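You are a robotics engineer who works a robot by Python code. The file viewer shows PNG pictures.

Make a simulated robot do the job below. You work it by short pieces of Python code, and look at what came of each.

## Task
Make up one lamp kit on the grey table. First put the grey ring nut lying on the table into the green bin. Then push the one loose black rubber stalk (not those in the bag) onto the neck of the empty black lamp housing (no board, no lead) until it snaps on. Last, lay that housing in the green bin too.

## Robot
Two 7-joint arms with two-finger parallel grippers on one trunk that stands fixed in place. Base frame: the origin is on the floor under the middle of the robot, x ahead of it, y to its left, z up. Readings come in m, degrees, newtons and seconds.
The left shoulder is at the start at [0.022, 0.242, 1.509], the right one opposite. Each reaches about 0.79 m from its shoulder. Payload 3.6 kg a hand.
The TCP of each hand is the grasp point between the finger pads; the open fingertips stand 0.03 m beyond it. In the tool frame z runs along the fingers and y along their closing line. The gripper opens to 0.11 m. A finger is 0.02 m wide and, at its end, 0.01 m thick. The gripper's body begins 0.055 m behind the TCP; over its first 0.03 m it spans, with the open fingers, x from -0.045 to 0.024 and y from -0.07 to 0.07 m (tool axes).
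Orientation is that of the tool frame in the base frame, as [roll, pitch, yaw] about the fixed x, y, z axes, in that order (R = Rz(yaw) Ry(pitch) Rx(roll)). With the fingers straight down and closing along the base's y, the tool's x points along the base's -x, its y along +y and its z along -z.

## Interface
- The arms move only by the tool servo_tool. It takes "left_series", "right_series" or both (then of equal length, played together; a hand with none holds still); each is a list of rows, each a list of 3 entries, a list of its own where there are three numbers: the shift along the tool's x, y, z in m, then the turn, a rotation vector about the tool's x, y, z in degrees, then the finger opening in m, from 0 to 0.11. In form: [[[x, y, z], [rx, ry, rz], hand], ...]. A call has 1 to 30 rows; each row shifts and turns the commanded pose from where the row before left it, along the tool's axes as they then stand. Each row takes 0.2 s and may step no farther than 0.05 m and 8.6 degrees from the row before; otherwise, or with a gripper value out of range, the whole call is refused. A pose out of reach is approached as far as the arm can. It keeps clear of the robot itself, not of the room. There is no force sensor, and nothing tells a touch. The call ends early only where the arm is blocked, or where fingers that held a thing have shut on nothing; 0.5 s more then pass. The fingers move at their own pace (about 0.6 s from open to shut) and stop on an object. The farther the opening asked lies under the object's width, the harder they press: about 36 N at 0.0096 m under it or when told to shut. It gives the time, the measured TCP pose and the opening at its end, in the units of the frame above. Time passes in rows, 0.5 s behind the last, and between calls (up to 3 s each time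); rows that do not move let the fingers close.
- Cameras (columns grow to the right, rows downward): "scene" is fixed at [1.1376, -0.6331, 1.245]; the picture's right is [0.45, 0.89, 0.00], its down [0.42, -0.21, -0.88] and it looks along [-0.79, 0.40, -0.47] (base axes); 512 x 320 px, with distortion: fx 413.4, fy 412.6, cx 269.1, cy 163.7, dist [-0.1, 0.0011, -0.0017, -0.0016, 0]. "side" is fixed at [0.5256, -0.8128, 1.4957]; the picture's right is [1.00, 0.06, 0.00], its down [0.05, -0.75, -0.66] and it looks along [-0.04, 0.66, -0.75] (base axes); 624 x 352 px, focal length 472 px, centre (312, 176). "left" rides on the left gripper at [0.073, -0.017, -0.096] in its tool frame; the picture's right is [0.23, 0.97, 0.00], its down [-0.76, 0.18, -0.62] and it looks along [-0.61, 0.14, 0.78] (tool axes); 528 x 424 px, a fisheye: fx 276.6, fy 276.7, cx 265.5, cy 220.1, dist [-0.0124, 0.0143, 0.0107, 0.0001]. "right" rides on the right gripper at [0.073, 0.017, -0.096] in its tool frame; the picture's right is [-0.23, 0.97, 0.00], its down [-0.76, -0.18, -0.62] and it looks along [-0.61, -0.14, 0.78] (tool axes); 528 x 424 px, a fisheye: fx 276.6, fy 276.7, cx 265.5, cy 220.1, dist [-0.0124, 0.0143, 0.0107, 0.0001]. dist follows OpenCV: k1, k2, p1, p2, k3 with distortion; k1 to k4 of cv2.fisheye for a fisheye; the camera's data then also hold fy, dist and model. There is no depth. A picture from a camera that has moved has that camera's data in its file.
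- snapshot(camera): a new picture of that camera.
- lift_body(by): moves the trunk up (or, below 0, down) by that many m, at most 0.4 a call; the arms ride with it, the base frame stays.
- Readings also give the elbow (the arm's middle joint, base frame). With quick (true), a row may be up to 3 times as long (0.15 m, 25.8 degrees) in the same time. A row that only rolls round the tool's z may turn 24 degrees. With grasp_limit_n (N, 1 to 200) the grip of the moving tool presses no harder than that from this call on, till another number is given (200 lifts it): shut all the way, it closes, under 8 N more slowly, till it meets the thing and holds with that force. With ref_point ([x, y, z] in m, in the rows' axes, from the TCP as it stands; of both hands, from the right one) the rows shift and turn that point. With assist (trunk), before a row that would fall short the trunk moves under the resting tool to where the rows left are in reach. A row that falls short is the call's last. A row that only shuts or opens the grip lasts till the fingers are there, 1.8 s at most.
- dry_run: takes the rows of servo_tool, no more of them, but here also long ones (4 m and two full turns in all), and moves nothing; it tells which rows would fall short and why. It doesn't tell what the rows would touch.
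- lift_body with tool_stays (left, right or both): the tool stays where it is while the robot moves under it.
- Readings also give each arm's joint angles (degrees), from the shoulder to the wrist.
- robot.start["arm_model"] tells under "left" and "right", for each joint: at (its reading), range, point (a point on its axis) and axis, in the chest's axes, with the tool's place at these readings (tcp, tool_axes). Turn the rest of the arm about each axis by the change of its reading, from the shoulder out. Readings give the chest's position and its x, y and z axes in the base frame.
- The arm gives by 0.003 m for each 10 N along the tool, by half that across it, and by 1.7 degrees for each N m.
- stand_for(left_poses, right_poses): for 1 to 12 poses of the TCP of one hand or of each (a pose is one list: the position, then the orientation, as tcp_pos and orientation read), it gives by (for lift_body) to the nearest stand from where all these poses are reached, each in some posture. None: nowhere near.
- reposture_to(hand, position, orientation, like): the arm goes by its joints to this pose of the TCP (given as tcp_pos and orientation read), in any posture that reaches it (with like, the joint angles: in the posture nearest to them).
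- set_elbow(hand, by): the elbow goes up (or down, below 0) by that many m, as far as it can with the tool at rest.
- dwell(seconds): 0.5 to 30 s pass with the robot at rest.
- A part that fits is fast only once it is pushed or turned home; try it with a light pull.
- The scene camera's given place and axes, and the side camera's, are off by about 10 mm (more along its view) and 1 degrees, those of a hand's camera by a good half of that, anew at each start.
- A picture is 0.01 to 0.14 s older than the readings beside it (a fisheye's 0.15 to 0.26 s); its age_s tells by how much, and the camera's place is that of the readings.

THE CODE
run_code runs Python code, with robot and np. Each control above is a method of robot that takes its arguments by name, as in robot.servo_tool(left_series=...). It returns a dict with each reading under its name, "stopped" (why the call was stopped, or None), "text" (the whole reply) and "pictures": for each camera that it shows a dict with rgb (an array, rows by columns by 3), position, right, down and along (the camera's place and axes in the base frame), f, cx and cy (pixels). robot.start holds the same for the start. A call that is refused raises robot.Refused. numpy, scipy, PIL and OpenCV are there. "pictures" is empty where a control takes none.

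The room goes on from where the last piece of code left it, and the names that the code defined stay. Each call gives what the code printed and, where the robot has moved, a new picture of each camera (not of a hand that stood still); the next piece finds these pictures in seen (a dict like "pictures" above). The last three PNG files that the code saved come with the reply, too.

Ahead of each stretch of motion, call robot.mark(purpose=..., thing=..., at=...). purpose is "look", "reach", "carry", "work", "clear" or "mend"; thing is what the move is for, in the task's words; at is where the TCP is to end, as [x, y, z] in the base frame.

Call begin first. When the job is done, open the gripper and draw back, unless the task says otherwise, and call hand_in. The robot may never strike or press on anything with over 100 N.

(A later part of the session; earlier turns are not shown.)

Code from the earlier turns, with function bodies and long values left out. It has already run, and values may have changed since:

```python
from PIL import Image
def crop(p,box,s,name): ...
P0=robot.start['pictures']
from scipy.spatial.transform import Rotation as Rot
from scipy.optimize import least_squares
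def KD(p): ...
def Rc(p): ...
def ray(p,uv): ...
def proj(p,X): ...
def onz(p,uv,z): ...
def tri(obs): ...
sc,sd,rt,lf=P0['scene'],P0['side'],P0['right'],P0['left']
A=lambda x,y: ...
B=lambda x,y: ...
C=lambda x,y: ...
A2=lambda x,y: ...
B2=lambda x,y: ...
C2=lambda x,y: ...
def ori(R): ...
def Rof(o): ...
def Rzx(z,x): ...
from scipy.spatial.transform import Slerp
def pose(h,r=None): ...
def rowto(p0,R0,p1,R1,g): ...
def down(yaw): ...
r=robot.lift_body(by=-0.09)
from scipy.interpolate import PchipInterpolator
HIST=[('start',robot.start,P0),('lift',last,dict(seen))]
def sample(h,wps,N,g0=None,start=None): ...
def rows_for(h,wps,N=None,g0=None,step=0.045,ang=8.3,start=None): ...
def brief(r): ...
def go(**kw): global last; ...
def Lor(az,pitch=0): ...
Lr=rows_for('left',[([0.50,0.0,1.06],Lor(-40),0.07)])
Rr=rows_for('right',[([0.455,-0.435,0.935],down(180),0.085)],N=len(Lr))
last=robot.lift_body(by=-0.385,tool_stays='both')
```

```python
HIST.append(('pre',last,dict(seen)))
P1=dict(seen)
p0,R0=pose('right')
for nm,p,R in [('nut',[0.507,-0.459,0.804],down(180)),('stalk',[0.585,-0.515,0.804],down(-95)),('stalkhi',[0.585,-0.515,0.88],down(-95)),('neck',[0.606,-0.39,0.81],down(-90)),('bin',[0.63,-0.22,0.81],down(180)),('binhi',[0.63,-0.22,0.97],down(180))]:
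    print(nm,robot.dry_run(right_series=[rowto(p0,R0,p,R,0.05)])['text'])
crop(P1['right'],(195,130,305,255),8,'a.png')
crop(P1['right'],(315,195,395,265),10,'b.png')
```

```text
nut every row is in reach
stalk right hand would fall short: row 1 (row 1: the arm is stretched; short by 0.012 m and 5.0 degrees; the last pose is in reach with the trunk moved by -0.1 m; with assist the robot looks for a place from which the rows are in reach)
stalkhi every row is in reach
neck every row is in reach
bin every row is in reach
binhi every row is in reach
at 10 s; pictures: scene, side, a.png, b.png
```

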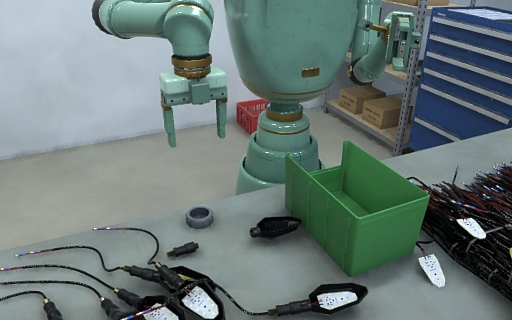

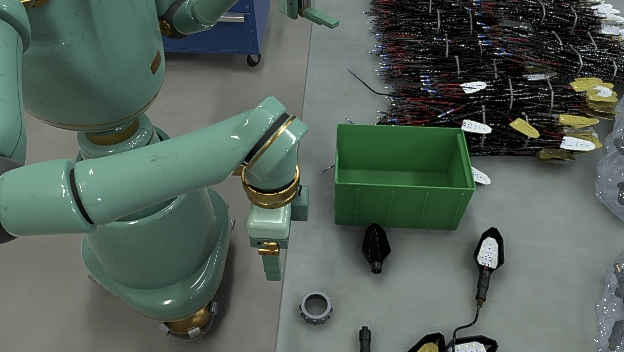

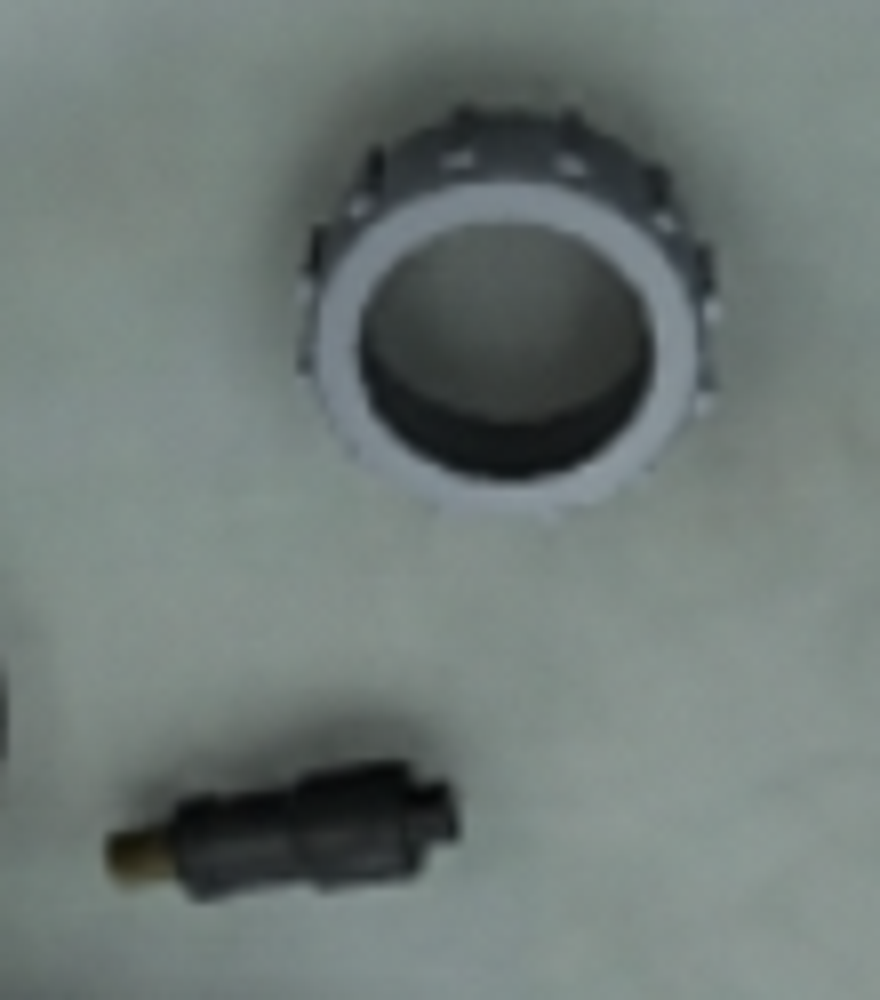

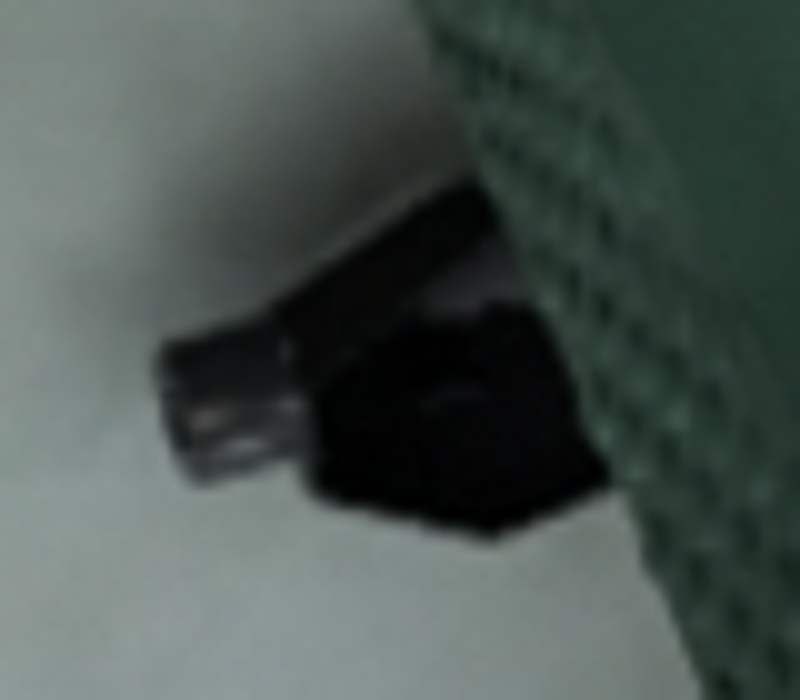

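```python
D=lambda x,y:(195+x/8-.5,130+y/8-.5)
print('nut',tri([(rt,C(296,236)),(P1['right'],D(508,350))]))
print('nut',tri([(rt,C(296,236)),(P1['right'],D(508,350)),(sc,A(357,196)),(sd,B(216,628))]))
print('brass',tri([(rt,C(153,410)),(P1['right'],D(108,858))]))
robot.mark(purpose='reach',thing='grey ring nut',at=[0.507,-0.456,0.806])
last=robot.lift_body(by=-0.08); print(last['text'])
```

```text
nut (array([ 0.5135, -0.456 ,  0.7832]), [array([0.1, 0.1]), array([-0.2, -0.1])])
nut (array([ 0.5076, -0.4581,  0.7908]), [array([-2.9,  1. ]), array([-4. , -1.1]), array([2.5, 2.3]), array([-0.6, -3.7])])
brass (array([ 0.5926, -0.5424,  0.7721]), [array([0.1, 0.1]), array([-0.2, -0.1])])
time_s: 11.6
left_tcp_pos: [0.4995, -0.0028, 0.982]
left_orientation: [-90.0, 0.0, -130.1]
left_opening: 0.0702
left_joint angles: [15.5, -6.0, -23.2, 129.3, 37.5, -55.9, 84.8]
left_elbow: [0.1377, 0.1975, 0.8012]
right_tcp_pos: [0.4537, -0.4332, 0.8556]
right_orientation: [179.9, 0.0, 179.8]
right_opening: 0.0854
right_joint angles: [57.5, 75.1, -48.8, 105.8, 114.3, -109.4, 62.1]
right_elbow: [0.1808, -0.5353, 1.052]
trunk travel left (down, up): [-0.227, 0.536]
chest position: [0.0779, -0.0007, 1.114]
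chest axes: [[0.9755, 0.0, -0.2201], [0.0, 1.0, 0.0001], [0.2201, -0.0001, 0.9755]]
at 12 s; pictures: scene, right, left, side
```

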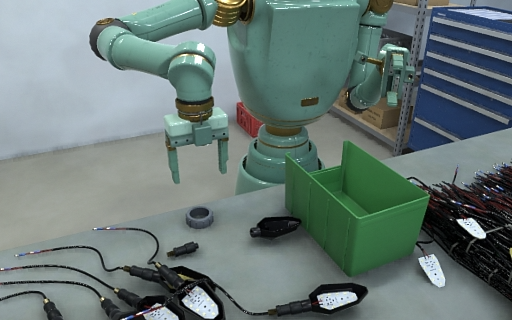

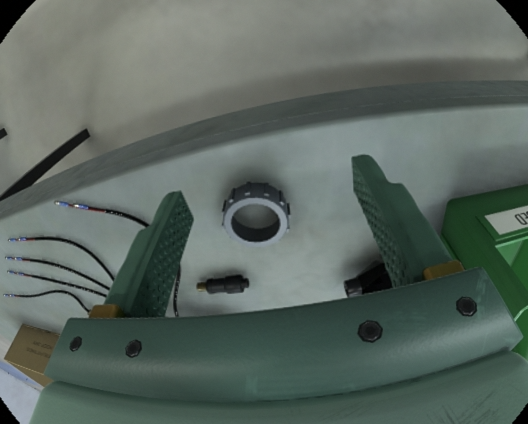

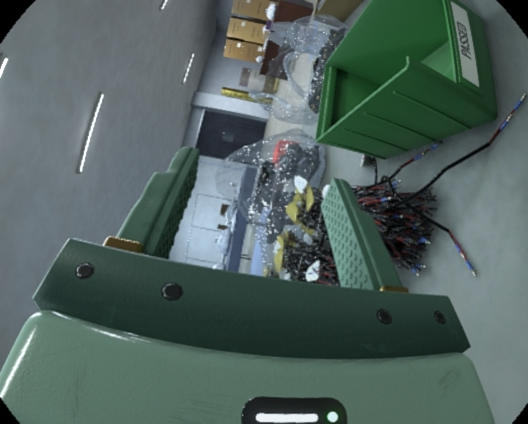

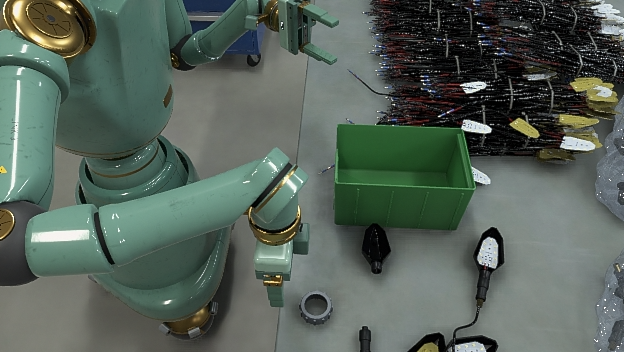

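```python
HIST.append(('pre2',last,dict(seen))); P2=dict(seen)
from PIL import ImageDraw
def tiles(items,name,half=12,s=14,cols=4,gamma=1.0):
    """items: (pic,(u,v),label). Tile centred on the integer pixel; ticks every 2 px"""
    W=(2*half+1)*s; rows=(len(items)+cols-1)//cols
    out=Image.new('RGB',(W*cols,W*rows))
    for i,(p,uv,lab) in enumerate(items):
        u,v=int(round(uv[0])),int(round(uv[1]))
        a=(255*(p['rgb']/255.)**gamma).astype(np.uint8)
        im=Image.fromarray(a).crop((u-half,v-half,u+half+1,v+half+1)).resize((W,W),Image.BICUBIC)
        d=ImageDraw.Draw(im); cx=(uv[0]-u+half+.5)*s; cy=(uv[1]-v+half+.5)*s
        d.ellipse((cx-2,cy-2,cx+2,cy+2),fill='red'); d.text((3,3),f'{lab} {u},{v}',fill='yellow'); d.rectangle((0,0,W-1,W-1),outline='white')
        out.paste(im,((i%cols)*W,(i//cols)*W))
    out.save(name)
    def back(x,y):
        i=int(y//W)*cols+int(x//W); uv=items[i][1]
        return (round(uv[0])-half+(x%W)/s-.5, round(uv[1])-half+(y%W)/s-.5)
    return back
def tipW(r,h,sx,sy,th=0):
    p,R=pose(h,r); return p+R@np.array([0.01*sx,sy*(r[h+'_opening']/2+th),0.03])
it=[]
for k in (0,3):
    nm,r,P=HIST[k]
    for h in ('right','left'):
        for sy in (-1,1):
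            it.append((P[h],proj(P[h],tipW(r,h,1,sy)),f'{k}{h}{sy}'))
bk1=tiles(it,'a.png',half=25,s=7)
it=[]
for k in (0,1,2,3):
    nm,r,P=HIST[k]
    for sy in (-1,1):
        it.append((P['scene'],proj(P['scene'],tipW(r,'right',-1,sy)),f'{k}sc{sy}'))
for k in (0,1,2,3):
    nm,r,P=HIST[k]
    it.append((P['side'],proj(P['side'],tipW(r,'right',0,-1,0.01)),f'{k}sd'))
bk2=tiles(it,'b.png')
for k in range(4):
    nm,r,P=HIST[k]
    for h in('right','left'):
        p,R=pose(h,r); print(k,h,R.T@(P[h]['position']-p),R.T@P[h]['along'],R.T@P[h]['right'])
```

```text
0 right [ 0.0725  0.0164 -0.0938] [-0.6072 -0.1403  0.782 ] [-0.2264  0.974  -0.0011]
0 left [ 0.0749 -0.0157 -0.0976] [-0.6052  0.1411  0.7835] [ 0.2245  0.9745 -0.0022]
1 right [ 0.0724  0.0187 -0.0954] [-0.6069 -0.1405  0.7822] [-0.2252  0.9743  0.0002]
1 left [ 0.0727 -0.0157 -0.0973] [-0.6055  0.1411  0.7833] [ 0.2261  0.9741 -0.0008]
2 right [ 0.0728  0.0159 -0.0956] [-0.6075 -0.1432  0.7813] [-0.2277  0.9738  0.0015]
2 left [ 0.0738 -0.0182 -0.0977] [-0.6081  0.1425  0.781 ] [ 0.228   0.9736 -0.0002]
3 right [ 0.0728  0.0164 -0.0958] [-0.6077 -0.1407  0.7817] [-0.2262  0.974  -0.0004]
3 left [ 0.0713 -0.0177 -0.0951] [-0.6064  0.1426  0.7823] [0.23   0.9731 0.001 ]
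at 12 s; pictures: a.png, b.png
```

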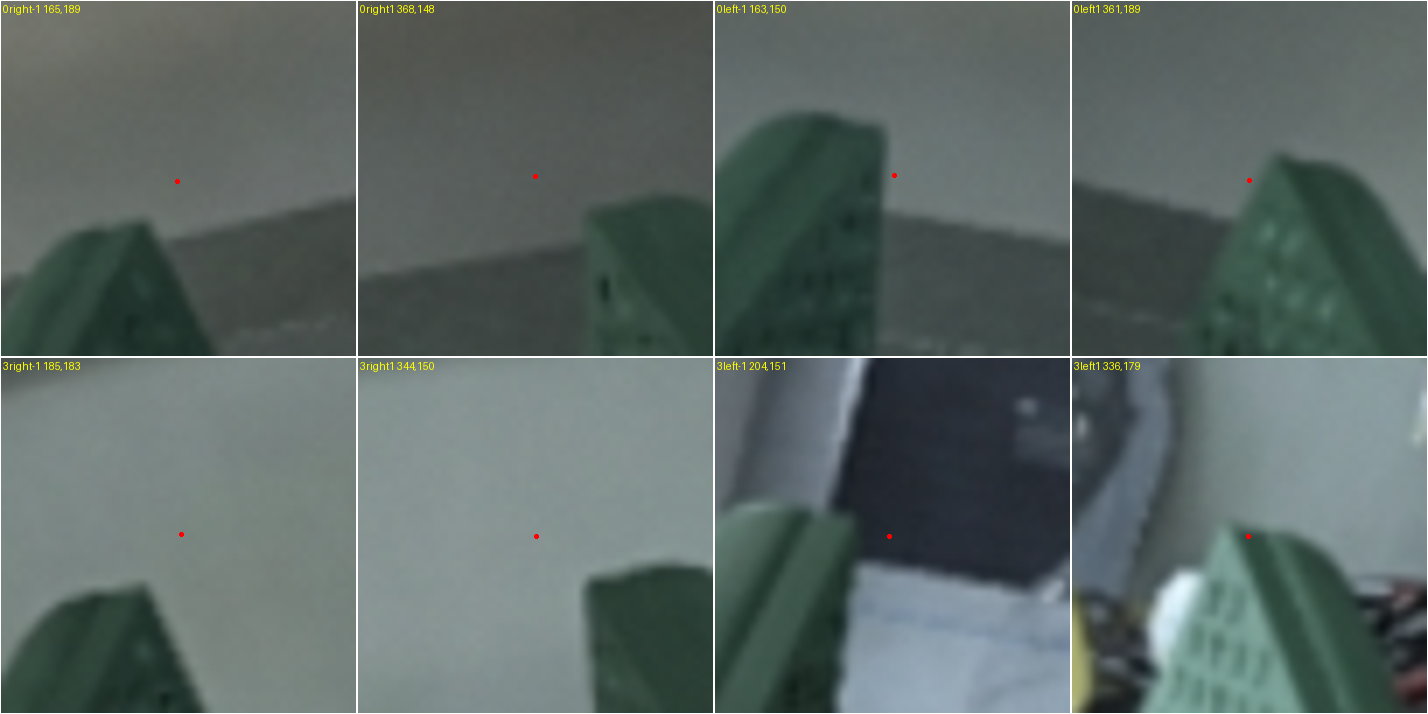

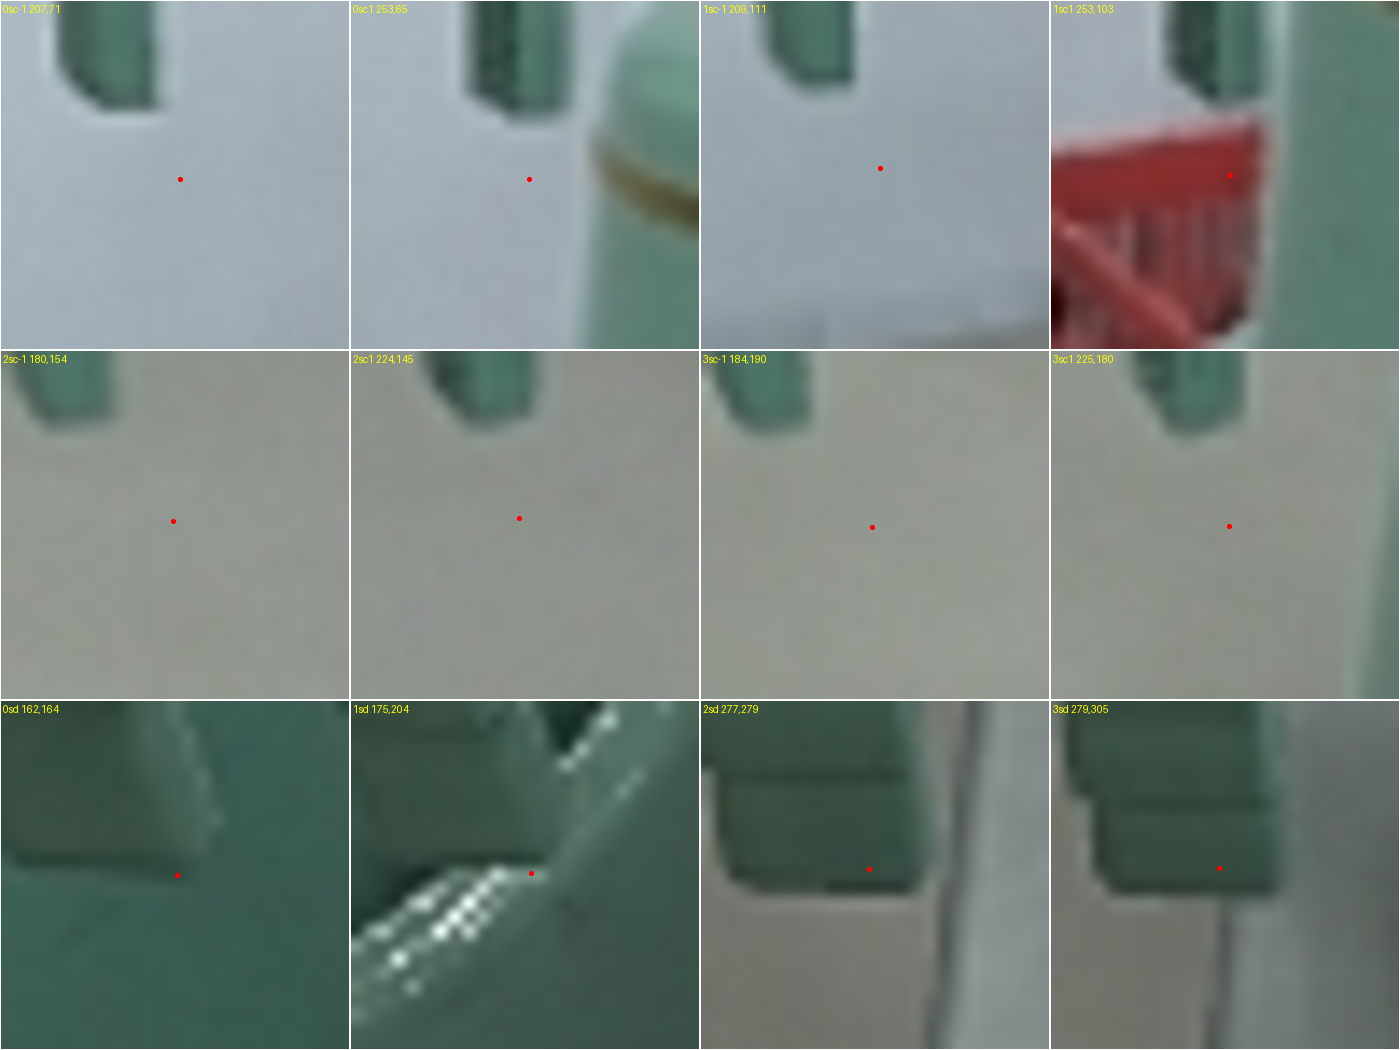

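```python
def orth(M):
    u,s,v=np.linalg.svd(np.array(M,float)); return u@v
NOM={'right':(np.array([0.073,0.017,-0.096]),orth([[-0.2265,0.974,0],np.cross([-0.607,-0.1412,0.782],[-0.2265,0.974,0]),[-0.607,-0.1412,0.782]])),
     'left':(np.array([0.073,-0.017,-0.096]),orth([[0.2265,0.974,0],np.cross([-0.607,0.1412,0.782],[0.2265,0.974,0]),[-0.607,0.1412,0.782]])),
     'scene':(sc['position'],Rc(sc)),'side':(sd['position'],Rc(sd))}
CAMS=['scene','side','right','left']; CAL={c:np.zeros(6) for c in CAMS}
def cam(c,r=None,pic=None,cal=None,dp=None):
    e=(cal or CAL)[c]; t,M=NOM[c]; t=t+e[:3]; M=M@Rot.from_rotvec(e[3:]).as_matrix().T
    if c in('right','left') and r is not None:
        p,R=pose(c,r)
        if dp is not None: p=p+dp[:3]; R=Rot.from_rotvec(dp[3:]).as_matrix()@R
        t=p+R@t; M=M@R.T
    q=dict(pic or P0[c]); q.update(position=t,right=M[0],down=M[1],along=M[2]); return q
def H(k,c): return cam(c,HIST[k][1],HIST[k][2].get(c))
OBS={}   # name -> [(k,cam,uv)]
TIPS=[]  # (k,cam,hand,point in tool,uv)
def tp(k,h,sx,sy,th=0,z=0.03): return np.array([0.01*sx,sy*(HIST[k][1][h+'_opening']/2+th),z])
for (k,h,sy),xy in zip([(k,h,sy) for k in(0,3) for h in('right','left') for sy in(-1,1)],[(147,219),(585,212),(887,126),(1278,152),(146,583),(585,580),(857,515),(1226,522)]):
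    TIPS.append((k,h,h,tp(k,h,1,sy),bk1(*xy)))
for (k,sy),xy in zip([(k,sy) for k in range(4) for sy in(-1,1)],[(160,110),(517,124),(855,90),(1218,105),(116,423),(472,432),(812,430),(1180,437)]):
    TIPS.append((k,'scene','right',tp(k,'right',-1,sy),bk2(*xy)))
for k,xy in enumerate([(105,872),(455,866),(822,892),(1190,895)]):
    TIPS.append((k,'side','right',tp(k,'right',0,-1,0.009,0.029),bk2(*xy)))
OBS['nut']=[(0,'scene',A(357,196)),(0,'side',B(216,628)),(0,'right',C(296,236)),(2,'right',D(508,350))]
OBS['brass']=[(0,'scene',A(167,447)),(0,'right',C(153,410)),(2,'right',D(108,858))]
OBS['spig']=[(0,'scene',A(345,392)),(0,'side',B(510,768)),(0,'right',C(309,403)),(2,'right',D(453,812))]
OBS['b00']=[(0,'scene',A2(96,170)),(0,'side',B2(95,437)),(0,'right',C2(162,514))]
OBS['b01']=[(0,'scene',A2(466,93)),(0,'side',B2(107,88)),(0,'right',C2(741,399))]
OBS['b10']=[(0,'scene',A2(530,560)),(0,'side',B2(930,474))]
OBS['b11']=[(0,'scene',A2(957,424)),(0,'side',B2(853,114))]
OBS['bb00']=[(0,'scene',A2(92,495)),(0,'side',B2(90,685)),(0,'right',C2(122,176))]
PTS={}; DP={}
def bundle(show=True):
    names=list(OBS); X0=[tri([(H(k,c),uv) for k,c,uv in OBS[n]])[0] for n in names]
    fr=sorted({(k,c) for n in names for k,c,_ in OBS[n] if c in('right','left')}|{(k,h) for k,c,h,_,_ in TIPS if c!=h}|{(k,c) for k,c,h,_,_ in TIPS if c!=h and c in('right','left')})
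    def unpack(x):
        return {c:x[6*i:6*i+6] for i,c in enumerate(CAMS)},x[24:24+3*len(names)].reshape(-1,3),dict(zip(fr,x[24+3*len(names):].reshape(-1,6)))
    def res(x,det=False):
        cal,X,dp=unpack(x); out=[]; lab=[]; cache={}
        def cc(k,c):
            if (k,c) not in cache: cache[k,c]=cam(c,HIST[k][1],None,cal,dp.get((k,c)))
            return cache[k,c]
        for n,Xi in zip(names,X):
            for k,c,uv in OBS[n]: out.append((proj(cc(k,c),Xi)-uv)/0.5); lab.append((n,k,c))
        for k,c,h,q,uv in TIPS:
            if c==h: out.append((proj(cam(c,None,None,cal),q)-uv)/0.5)
            else:
                p,R=pose(h,HIST[k][1]); e=dp[k,h]; out.append((proj(cc(k,c),p+e[:3]+Rot.from_rotvec(e[3:]).apply(R@q))-uv)/0.6)
            lab.append(('tip'+h,k,c))
        if det: return list(zip(lab,out))
        for c in CAMS:
            f=1 if c in('scene','side') else 0.55
            out.append(cal[c]/(f*np.array([.008]*3+[0.012]*3)))
        for v in dp.values(): out.append(v/np.array([.0005]*3+[0.0012]*3))
        return np.concatenate(out)
    x0=np.r_[np.concatenate([CAL[c] for c in CAMS]),np.ravel(X0),np.zeros(6*len(fr))]
    s=least_squares(res,x0,x_scale=0.001,loss='soft_l1',f_scale=2.0)
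    cal,X,dp=unpack(s.x); CAL.update(cal); PTS.update(zip(names,X)); DP.update(dp)
    sg=np.sqrt(np.diag(np.linalg.inv(s.jac.T@s.jac)))
    if show:
        for i,c in enumerate(CAMS): print(c,cal[c][:3]*1000,np.degrees(cal[c][3:]),'sd',np.round(sg[6*i:6*i+3]*1000,1))
        for i,n in enumerate(names): print(n,X[i],np.round(sg[24+3*i:27+3*i]*1000,1))
        print([(l,np.round(o*0.5,1).tolist()) for l,o in res(s.x,True) if np.abs(o).max()>1.6])
bundle()
crop(P2['right'],(185,170,305,305),8,'a.png')
crop(P2['left'],(305,0,528,170),5,'b.png')
crop(P1['left'],(350,0,528,180),5,'c.png')
```

```text
scene [10.78    5.6543 -0.1116] [ 0.8711 -0.9045  0.7675] sd [3.9 3.9 3.5]
side [  0.3645  10.7959 -10.3381] [-0.0921 -0.0306 -0.252 ] sd [4.  3.1 3.2]
right [-2.503  -0.984  10.5389] [ 0.2843  0.253  -0.2479] sd [0.5 0.5 0.4]
left [-2.5468  1.83    0.8935] [ 0.1814 -0.0326 -0.2317] sd [0.8 1.  0.6]
nut [ 0.5106 -0.4548  0.78  ] [0.9 0.8 1.2]
brass [ 0.589  -0.5388  0.7679] [1.2 1.  1.4]
spig [ 0.5903 -0.4838  0.7699] [1.1 0.9 1.3]
b00 [ 0.5348 -0.2853  0.8853] [1.  0.9 1.1]
b01 [ 0.5344 -0.1404  0.8849] [1.2 1.1 1.4]
b10 [ 0.7651 -0.2854  0.8856] [1.6 1.8 2. ]
b11 [ 0.7654 -0.1406  0.8863] [1.8 2.1 2.3]
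bb00 [ 0.5384 -0.2824  0.7626] [1.3 1.1 1.4]
[]
at 12 s; pictures: a.png, b.png, c.png
```

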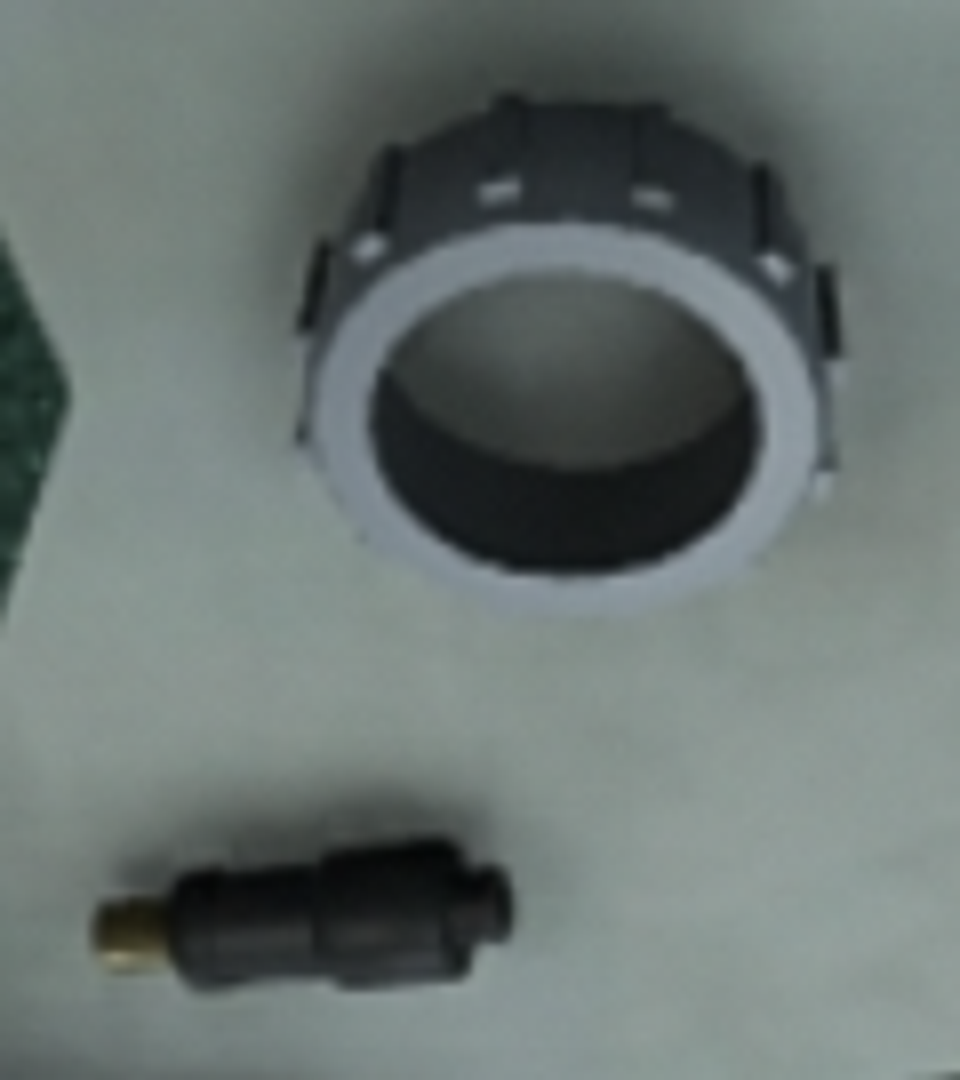

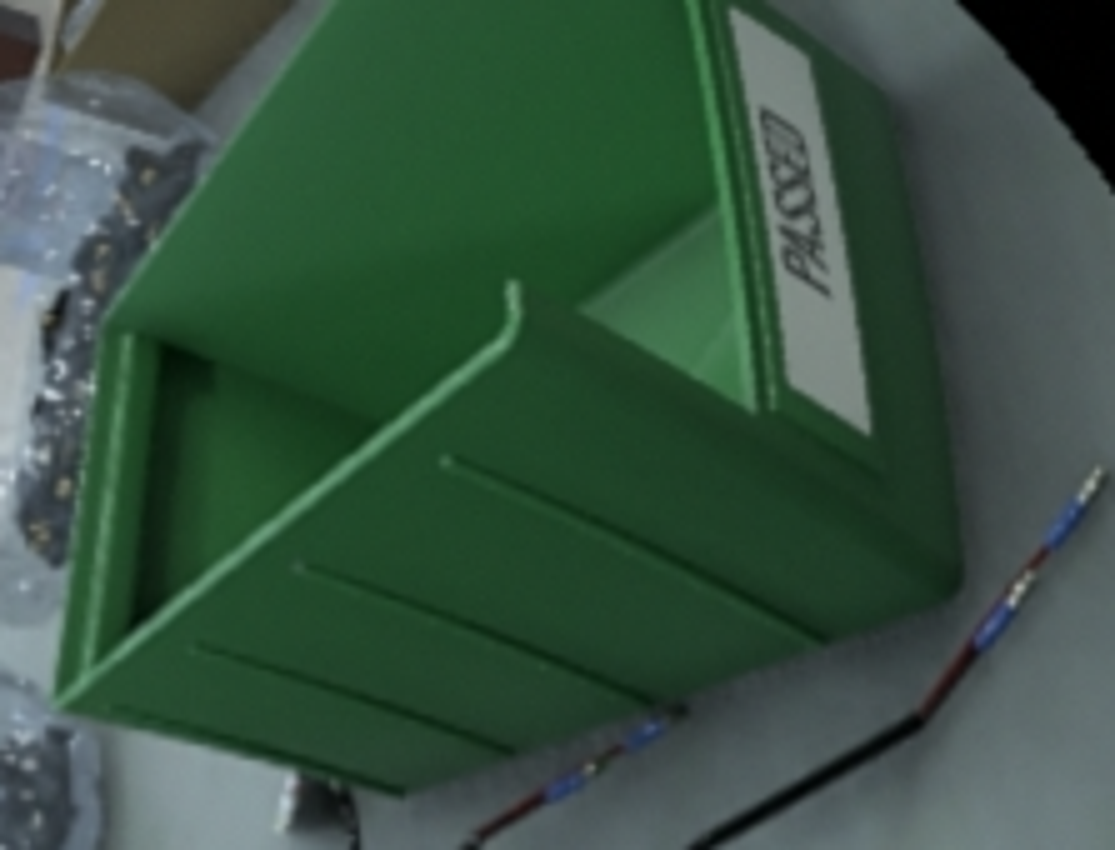

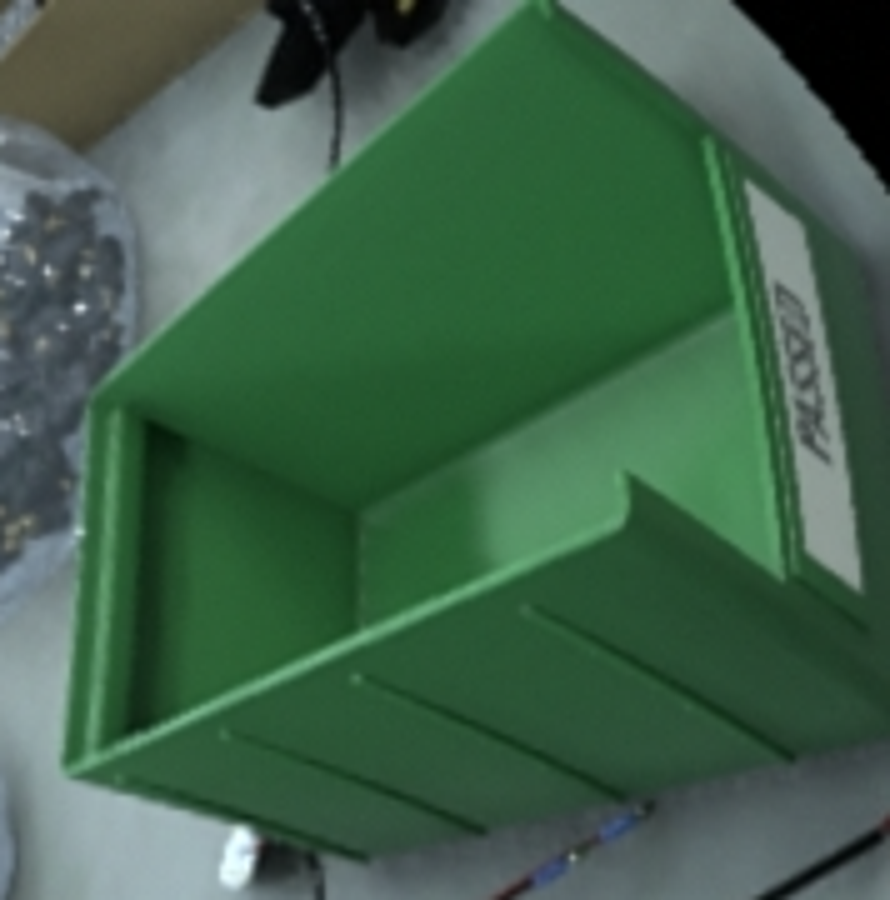

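```python
E=lambda x,y:(185+x/8-.5,170+y/8-.5)
F=lambda x,y:(305+x/5-.5,y/5-.5)
G=lambda x,y:(350+x/5-.5,y/5-.5)
new={'nut':[(3,'right',E(566,428))],'brass':[(3,'right',E(97,937))],'spig':[(3,'right',E(509,905))],
 'b01':[(3,'left',F(513,337)),(2,'left',G(625,521))],'b11':[(3,'left',F(58,705)),(2,'left',G(66,771))],'b10':[(3,'left',F(106,322)),(2,'left',G(92,398))]}
for n,l in new.items():
    for k,c,uv in l: print(n,k,c,proj(H(k,c),PTS[n])-uv)
    OBS[n]+=l
OBS['lip1']=[(3,'left',F(513,283)),(2,'left',G(623,473)),(0,'right',C2(706,407)),(0,'scene',A2(443,98))]
bundle()
c=H(3,'right'); z=PTS['nut'][2]
print('nut OD',np.linalg.norm(onz(c,E(313,420),z)-onz(c,E(817,440),z)))
z=0.769
for nm,a,b in [('brass',(130,898),(130,973)),('rear collar',(195,870),(200,993)),('thin',(280,870),(280,980)),('thick',(350,848),(350,990)),('thick front',(445,838),(452,982)),('spigot',(495,866),(497,943))]:
    o,d1=ray(c,E(*a));o,d2=ray(c,E(*b)); m=onz(c,E((a[0]+b[0])/2,(a[1]+b[1])/2),z)
    print(nm,m,np.linalg.norm(m-o)*np.linalg.norm(d1-d2))
```

```text
nut 3 right [0.5581 2.4579]
brass 3 right [0.6569 1.392 ]
spig 3 right [-0.3149  1.774 ]
b01 3 left [ 2.4836 -0.2342]
b01 2 left [ 2.4372 -1.3656]
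b11 3 left [0.8494 1.8101]
b11 2 left [0.4873 1.2138]
b10 3 left [1.7826 1.8113]
b10 2 left [1.4555 0.6248]
scene [10.055   3.1573 -1.328 ] [ 0.9573 -0.8603  0.6027] sd [3.  3.4 3.1]
side [  0.0125   9.6096 -10.9283] [-0.0167  0.0309 -0.4147] sd [3.8 2.7 3. ]
right [-2.4666 -1.0777 10.4229] [ 0.1979  0.2415 -0.1583] sd [0.4 0.5 0.4]
left [-2.2711  0.9738  0.9596] [-0.1159 -0.143  -0.3559] sd [0.6 0.7 0.5]
nut [ 0.5102 -0.4549  0.7794] [0.8 0.6 1. ]
brass [ 0.5883 -0.5391  0.7676] [1.1 0.9 1.1]
spig [ 0.59   -0.4838  0.7692] [1.  0.8 1. ]
b00 [ 0.5352 -0.2856  0.8853] [0.9 0.8 0.9]
b01 [ 0.5359 -0.1402  0.8851] [0.8 0.7 0.8]
b10 [ 0.7656 -0.287   0.8861] [1.4 1.3 1.4]
b11 [ 0.7658 -0.1421  0.886 ] [1.4 1.3 1.3]
bb00 [ 0.5387 -0.2825  0.7626] [1.1 0.9 1.2]
lip1 [ 0.5349 -0.1503  0.8855] [0.9 0.8 0.8]
[]
nut OD 0.047721420066651254
brass [ 0.5855 -0.5333  0.769 ] 0.009756506730476884
rear collar [ 0.5863 -0.5241  0.769 ] 0.015865321861877647
thin [ 0.5869 -0.5129  0.769 ] 0.014044638297881135
thick [ 0.5874 -0.5037  0.769 ] 0.01798765066178526
thick front [ 0.5881 -0.4909  0.769 ] 0.018077976473466182
spigot [ 0.5882 -0.4848  0.769 ] 0.009616524858500314
at 12 s; pictures: none, as the robot has not moved
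```

```python
robot.mark(purpose='reach',thing='grey ring nut',at=[0.510,-0.455,0.796])
Rr=rows_for('right',[([0.508,-0.4545,0.828],down(180),0.075),([0.510,-0.455,0.796],down(180),0.075)],N=7)
Rr.append([[0,0,0],[0,0,0],0.036])
go(right_series=Rr,grasp_limit_n=20)
```

```text
stopped None t 15.0
  left_tcp_pos: [0.5001, -0.0031, 0.9798]
  left_orientation: [-90.1, 0.0, -130.1]
  left_opening: 0.0702
  left_joint angles: [15.5, -5.8, -23.1, 129.2, 37.5, -55.6, 84.7]
  left_elbow: [0.1398, 0.1979, 0.8]
  right_tcp_pos: [0.5118, -0.4548, 0.7941]
  right_orientation: [-180.0, 0.0, -179.8]
  right_opening: 0.0518
  right_joint angles: [57.1, 62.5, -48.7, 85.7, 104.5, -106.3, 49.7]
  right_elbow: [0.2297, -0.5089, 1.0058]
  right joints allow a turn about the tool's z of: [120.0, -220.0]
  chest position: [0.0795, 0.0003, 1.1136]
at 15 s; pictures: scene, right, side
```

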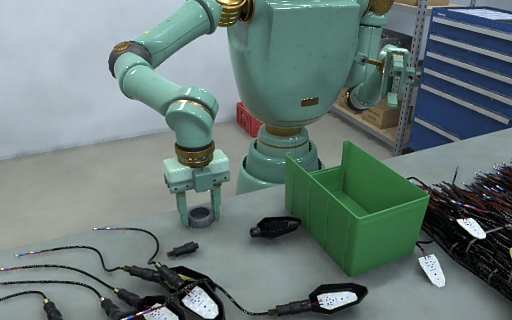

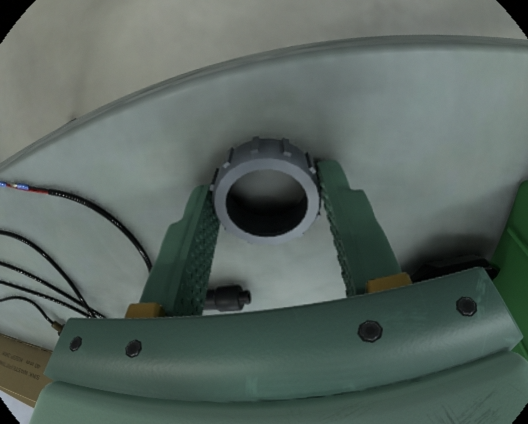

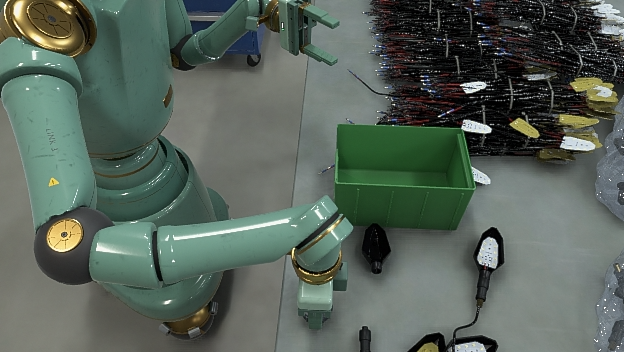

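```python
HIST.append(('nut',last,dict(seen)))
robot.mark(purpose='carry',thing='grey ring nut',at=[0.575,-0.213,0.80])
Rr=rows_for('right',[([0.515,-0.435,0.885],down(180),0.036),([0.54,-0.35,0.945],down(180),0.036),([0.575,-0.213,0.94],down(180),0.036)],g0=0.036)
print(len(Rr),robot.dry_run(right_series=Rr)['text'])
go(right_series=Rr)
def overlay(c,segs,box,s,name,gamma=1.0):
    a=(255*(c['rgb']/255.)**gamma).astype(np.uint8)
    im=Image.fromarray(a).crop(box); im=im.resize((im.width*s,im.height*s),Image.BICUBIC); d=ImageDraw.Draw(im)
    for S in segs:
        col='red'
        if isinstance(S,tuple): S,col=S
        uv=(proj(c,np.array(S,float).reshape(-1,3))-box[:2]+.5)*s
        if len(uv)==1: d.ellipse((uv[0,0]-2,uv[0,1]-2,uv[0,0]+2,uv[0,1]+2),fill=col)
        else: d.line([tuple(q) for q in uv],fill=col,width=1)
    im.save(name)
    return lambda x,y:(box[0]+x/s-.5,box[1]+y/s-.5)
def snap(c): return robot.snapshot(camera=c)
p,R=pose('right')
bx=[[p+R@np.array([a*0.024,b*0.058,z]) for a,b in((1,1),(1,-1),(-1,-1),(-1,1),(1,1))] for z in(-0.055,-0.105)]
s_=snap('scene'); print(s_.keys())
overlay(cam('scene',None,s_['pictures']['scene']),bx,(270,50,410,190),7,'a.png')
```

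```text
11 every row is in reach
stopped None t 17.6
  left_tcp_pos: [0.5001, -0.003, 0.9797]
  left_orientation: [-90.1, 0.0, -130.1]
  left_opening: 0.0702
  left_joint angles: [15.4, -5.8, -23.1, 129.1, 37.5, -55.5, 84.6]
  left_elbow: [0.1408, 0.2011, 0.8031]
  right_tcp_pos: [0.5749, -0.2126, 0.9396]
  right_orientation: [-180.0, 0.1, -179.8]
  right_opening: 0.0518
  right_joint angles: [89.6, 35.1, -66.2, 86.5, 126.9, -133.1, 96.4]
  right_elbow: [0.3655, -0.3995, 1.0576]
  right joints allow a turn about the tool's z of: [110.0, -280.0]
  chest position: [0.0794, -0.0002, 1.1158]
dict_keys(['stopped', 'text', 'taken', 'pictures'])
at 18 s; pictures: scene, right, side, a.png
```

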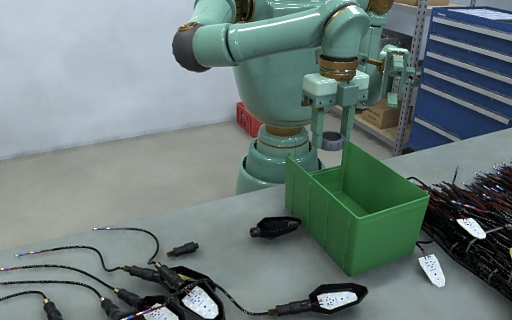

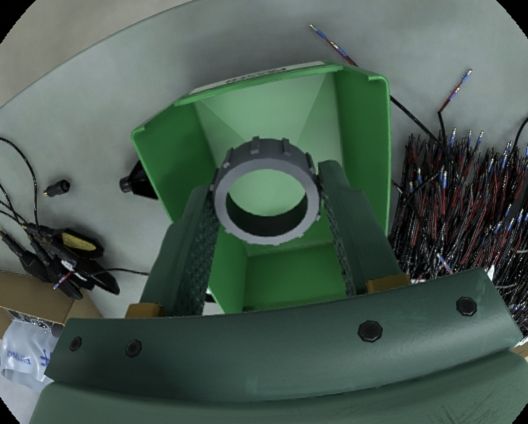

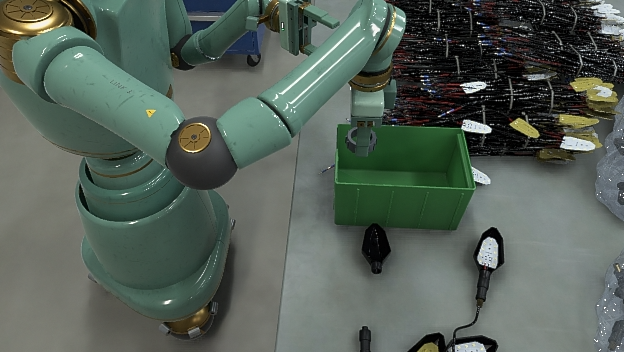

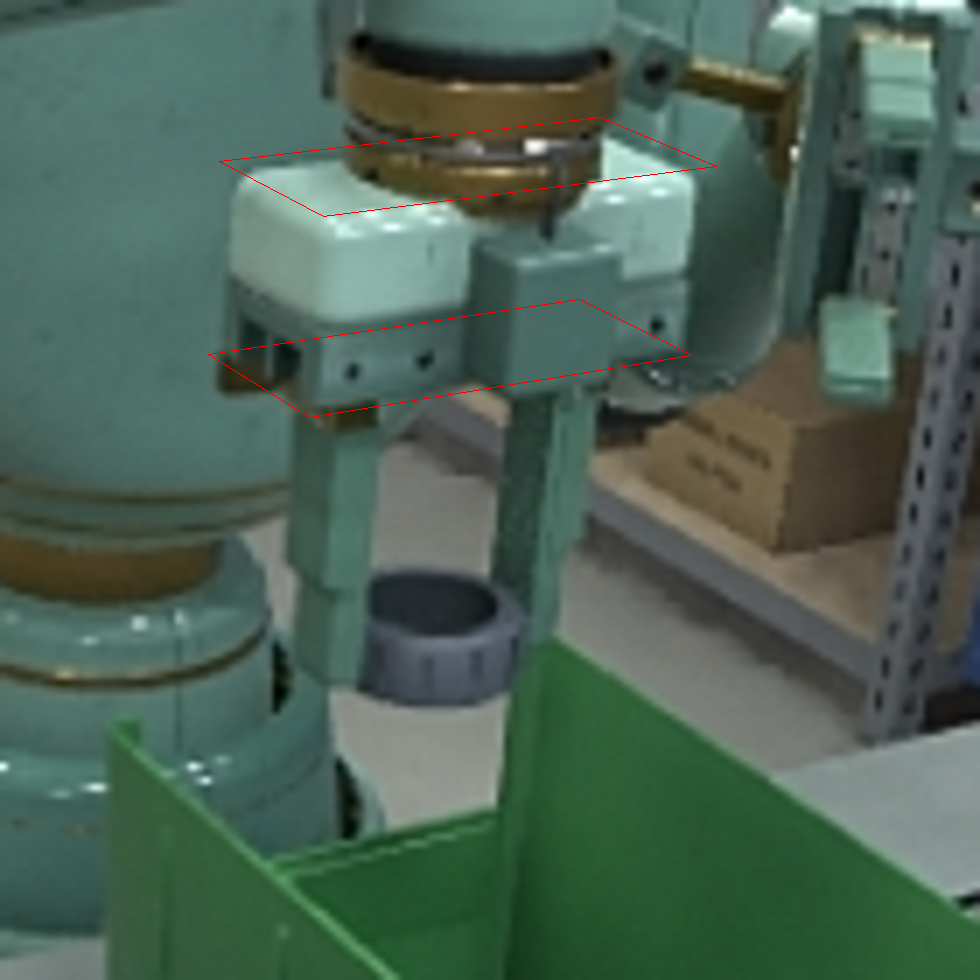

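```python
HIST.append(('overbin',last,dict(seen)))
def onplane(p,uv,q,n):
    o,d=ray(p,uv); n=np.array(n,float); return o+d*((np.array(q)-o)@n)/(d@n)
print(onplane(H(2,'left'),G(358,512),[0,-0.285,0],[0,1,0]), onplane(H(2,'left'),G(725,315),[0,-0.284,0],[0,1,0]),onplane(H(0,'side'),B2(757,377),[0,-0.143,0],[0,1,0]),onplane(H(0,'scene'),A2(432,395),[0,-0.142,0],[0,1,0]))
c=H(5,'right')
def dense(L,n=12): return np.concatenate([np.linspace(a,b,n) for a,b in zip(L[:-1],L[1:])])
rim=[PTS[n] for n in('b00','b01','b11','b10','b00')]
fl=[np.r_[q[:2],0.763] for q in rim]
bk=overlay(c,[dense(rim),(dense(fl),'yellow')],(100,50,410,320),4,'a.png')
```

```text
[ 0.7647 -0.285   0.7666] [ 0.5861 -0.284   0.7626] [ 0.7619 -0.143   0.7661] [ 0.5384 -0.142   0.7651]
at 18 s; pictures: a.png
```

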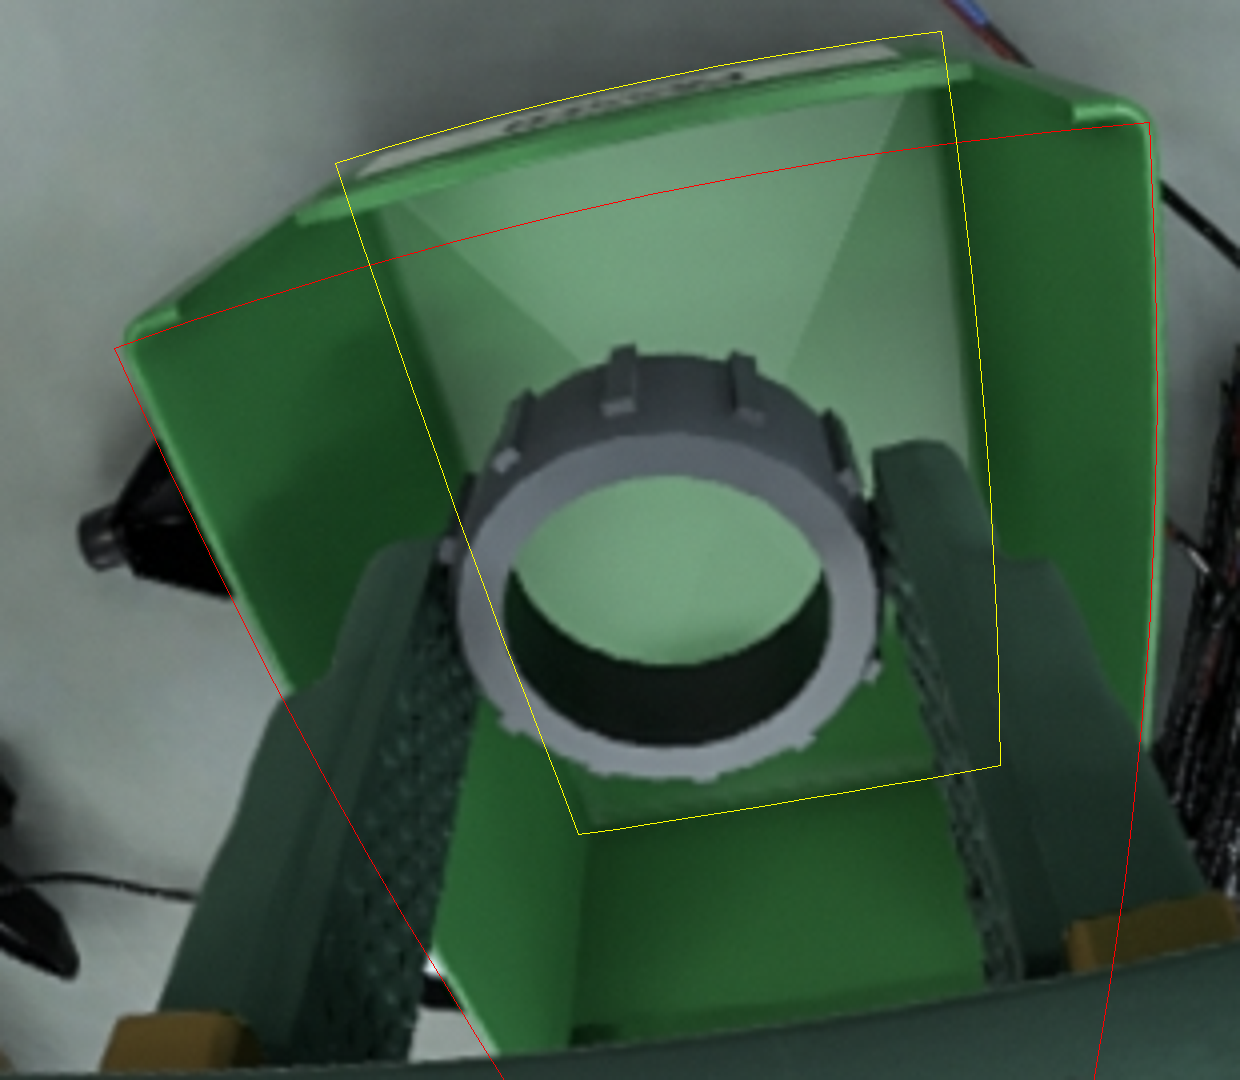

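```python
OBS['b00'].append((5,'right',bk(130,331))); OBS['b01'].append((5,'right',bk(1140,110))); OBS['lip1'].append((5,'right',bk(1076,111)))
TIPS.append((5,'right','right',tp(5,'right',1,1),bk(873,451)))
robot.mark(purpose='carry',thing='grey ring nut',at=[0.571,-0.213,0.799])
Rr=rows_for('right',[([0.571,-0.213,0.799],down(180),0.036)],g0=0.036,N=7)
Rr+=[[[0,0,0],[0,0,0],0.036],[[0,0,0],[0,0,0],0.066]]
go(right_series=Rr)
```

```text
stopped None t 20.3
  left_tcp_pos: [0.5001, -0.003, 0.9797]
  left_orientation: [-90.1, 0.0, -130.1]
  left_opening: 0.0702
  left_joint angles: [15.5, -5.9, -23.1, 129.2, 37.5, -55.7, 84.7]
  left_elbow: [0.1428, 0.1987, 0.8003]
  right_tcp_pos: [0.5707, -0.2141, 0.8004]
  right_orientation: [-179.9, -0.3, 179.7]
  right_opening: 0.0658
  right_joint angles: [70.7, 32.5, -61.2, 83.3, 102.5, -118.6, 82.9]
  right_elbow: [0.3408, -0.386, 0.9745]
  right joints allow a turn about the tool's z of: [90.0, -260.0]
  chest position: [0.0794, 0.0007, 1.1137]
at 20 s; pictures: scene, right, side
```

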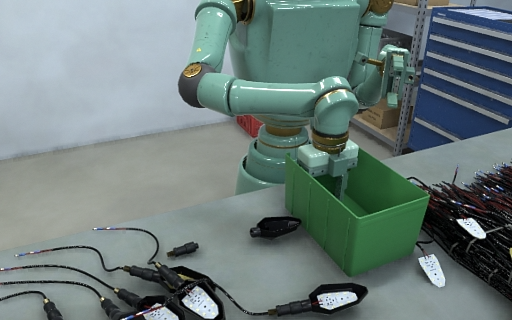

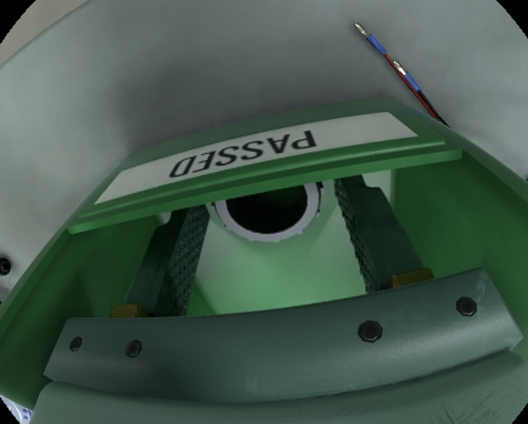

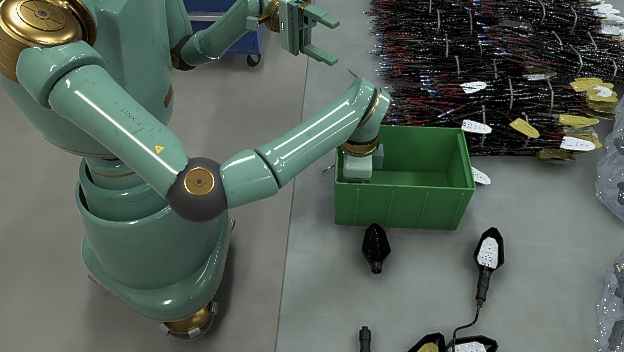

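```python
HIST.append(('inbin',last,dict(seen)))
print('neck end',tri([(H(0,'scene'),A(675,316)),(H(0,'side'),B(579,422)),(H(0,'right'),C(598,432))]))
print('housing tip',tri([(H(0,'scene'),A(968,245)),(H(0,'side'),B(568,142)),(H(0,'right'),C(912,375))]))
robot.mark(purpose='clear',thing='grey ring nut',at=[0.571,-0.214,0.93])
go(right_series=rows_for('right',[([0.572,-0.214,0.932],down(180),0.066)],N=6))
robot.mark(purpose='reach',thing='empty black lamp housing',at=[0.61,-0.383,0.80])
Rr=rows_for('right',[([0.59,-0.29,0.945],down(-145),0.066),([0.607,-0.385,0.925],down(-105),0.066),([0.61,-0.392,0.855],down(-90),0.066)])
print(len(Rr),robot.dry_run(right_series=Rr)['text'])
go(right_series=Rr)
```

```text
neck end (array([ 0.61  , -0.3888,  0.7824]), [array([-0.3, -0.2]), array([0. , 0.4]), array([0.5, 0.1])])
housing tip (array([ 0.6106, -0.2882,  0.7778]), [array([-0.4, -0. ]), array([0.1, 0.2]), array([0.5, 0.1])])
stopped None t 21.8
  left_tcp_pos: [0.5002, -0.003, 0.9794]
  left_orientation: [-90.1, 0.0, -130.1]
  left_opening: 0.0702
  left_joint angles: [15.4, -5.8, -23.1, 129.1, 37.5, -55.5, 84.6]
  left_elbow: [0.1382, 0.1981, 0.8009]
  right_tcp_pos: [0.5675, -0.2139, 0.9316]
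  right_orientation: [179.9, 0.2, -179.9]
  right_opening: 0.0658
  right_joint angles: [87.7, 36.3, -65.1, 89.1, 126.0, -133.0, 97.3]
  right_elbow: [0.3605, -0.4022, 1.055]
  right joints allow a turn about the tool's z of: [110.0, -290.0]
  chest position: [0.0803, -0.0008, 1.114]
14 every row is in reach
stopped None t 24.9
  left_tcp_pos: [0.5001, -0.0031, 0.9798]
  left_orientation: [-90.1, 0.0, -130.1]
  left_opening: 0.0702
  left_joint angles: [15.5, -5.9, -23.1, 129.2, 37.5, -55.8, 84.7]
  left_elbow: [0.1409, 0.1987, 0.8009]
  right_tcp_pos: [0.6133, -0.39, 0.855]
  right_orientation: [179.9, 0.0, -89.8]
  right_opening: 0.0658
  right_joint angles: [70.0, 36.8, -35.6, 64.4, 100.2, -132.9, -31.5]
  right_elbow: [0.3309, -0.4136, 0.9868]
  right joints allow a turn about the tool's z of: [210.0, -140.0]
  chest position: [0.0804, 0.0005, 1.1135]
at 25 s; pictures: scene, right, side
```

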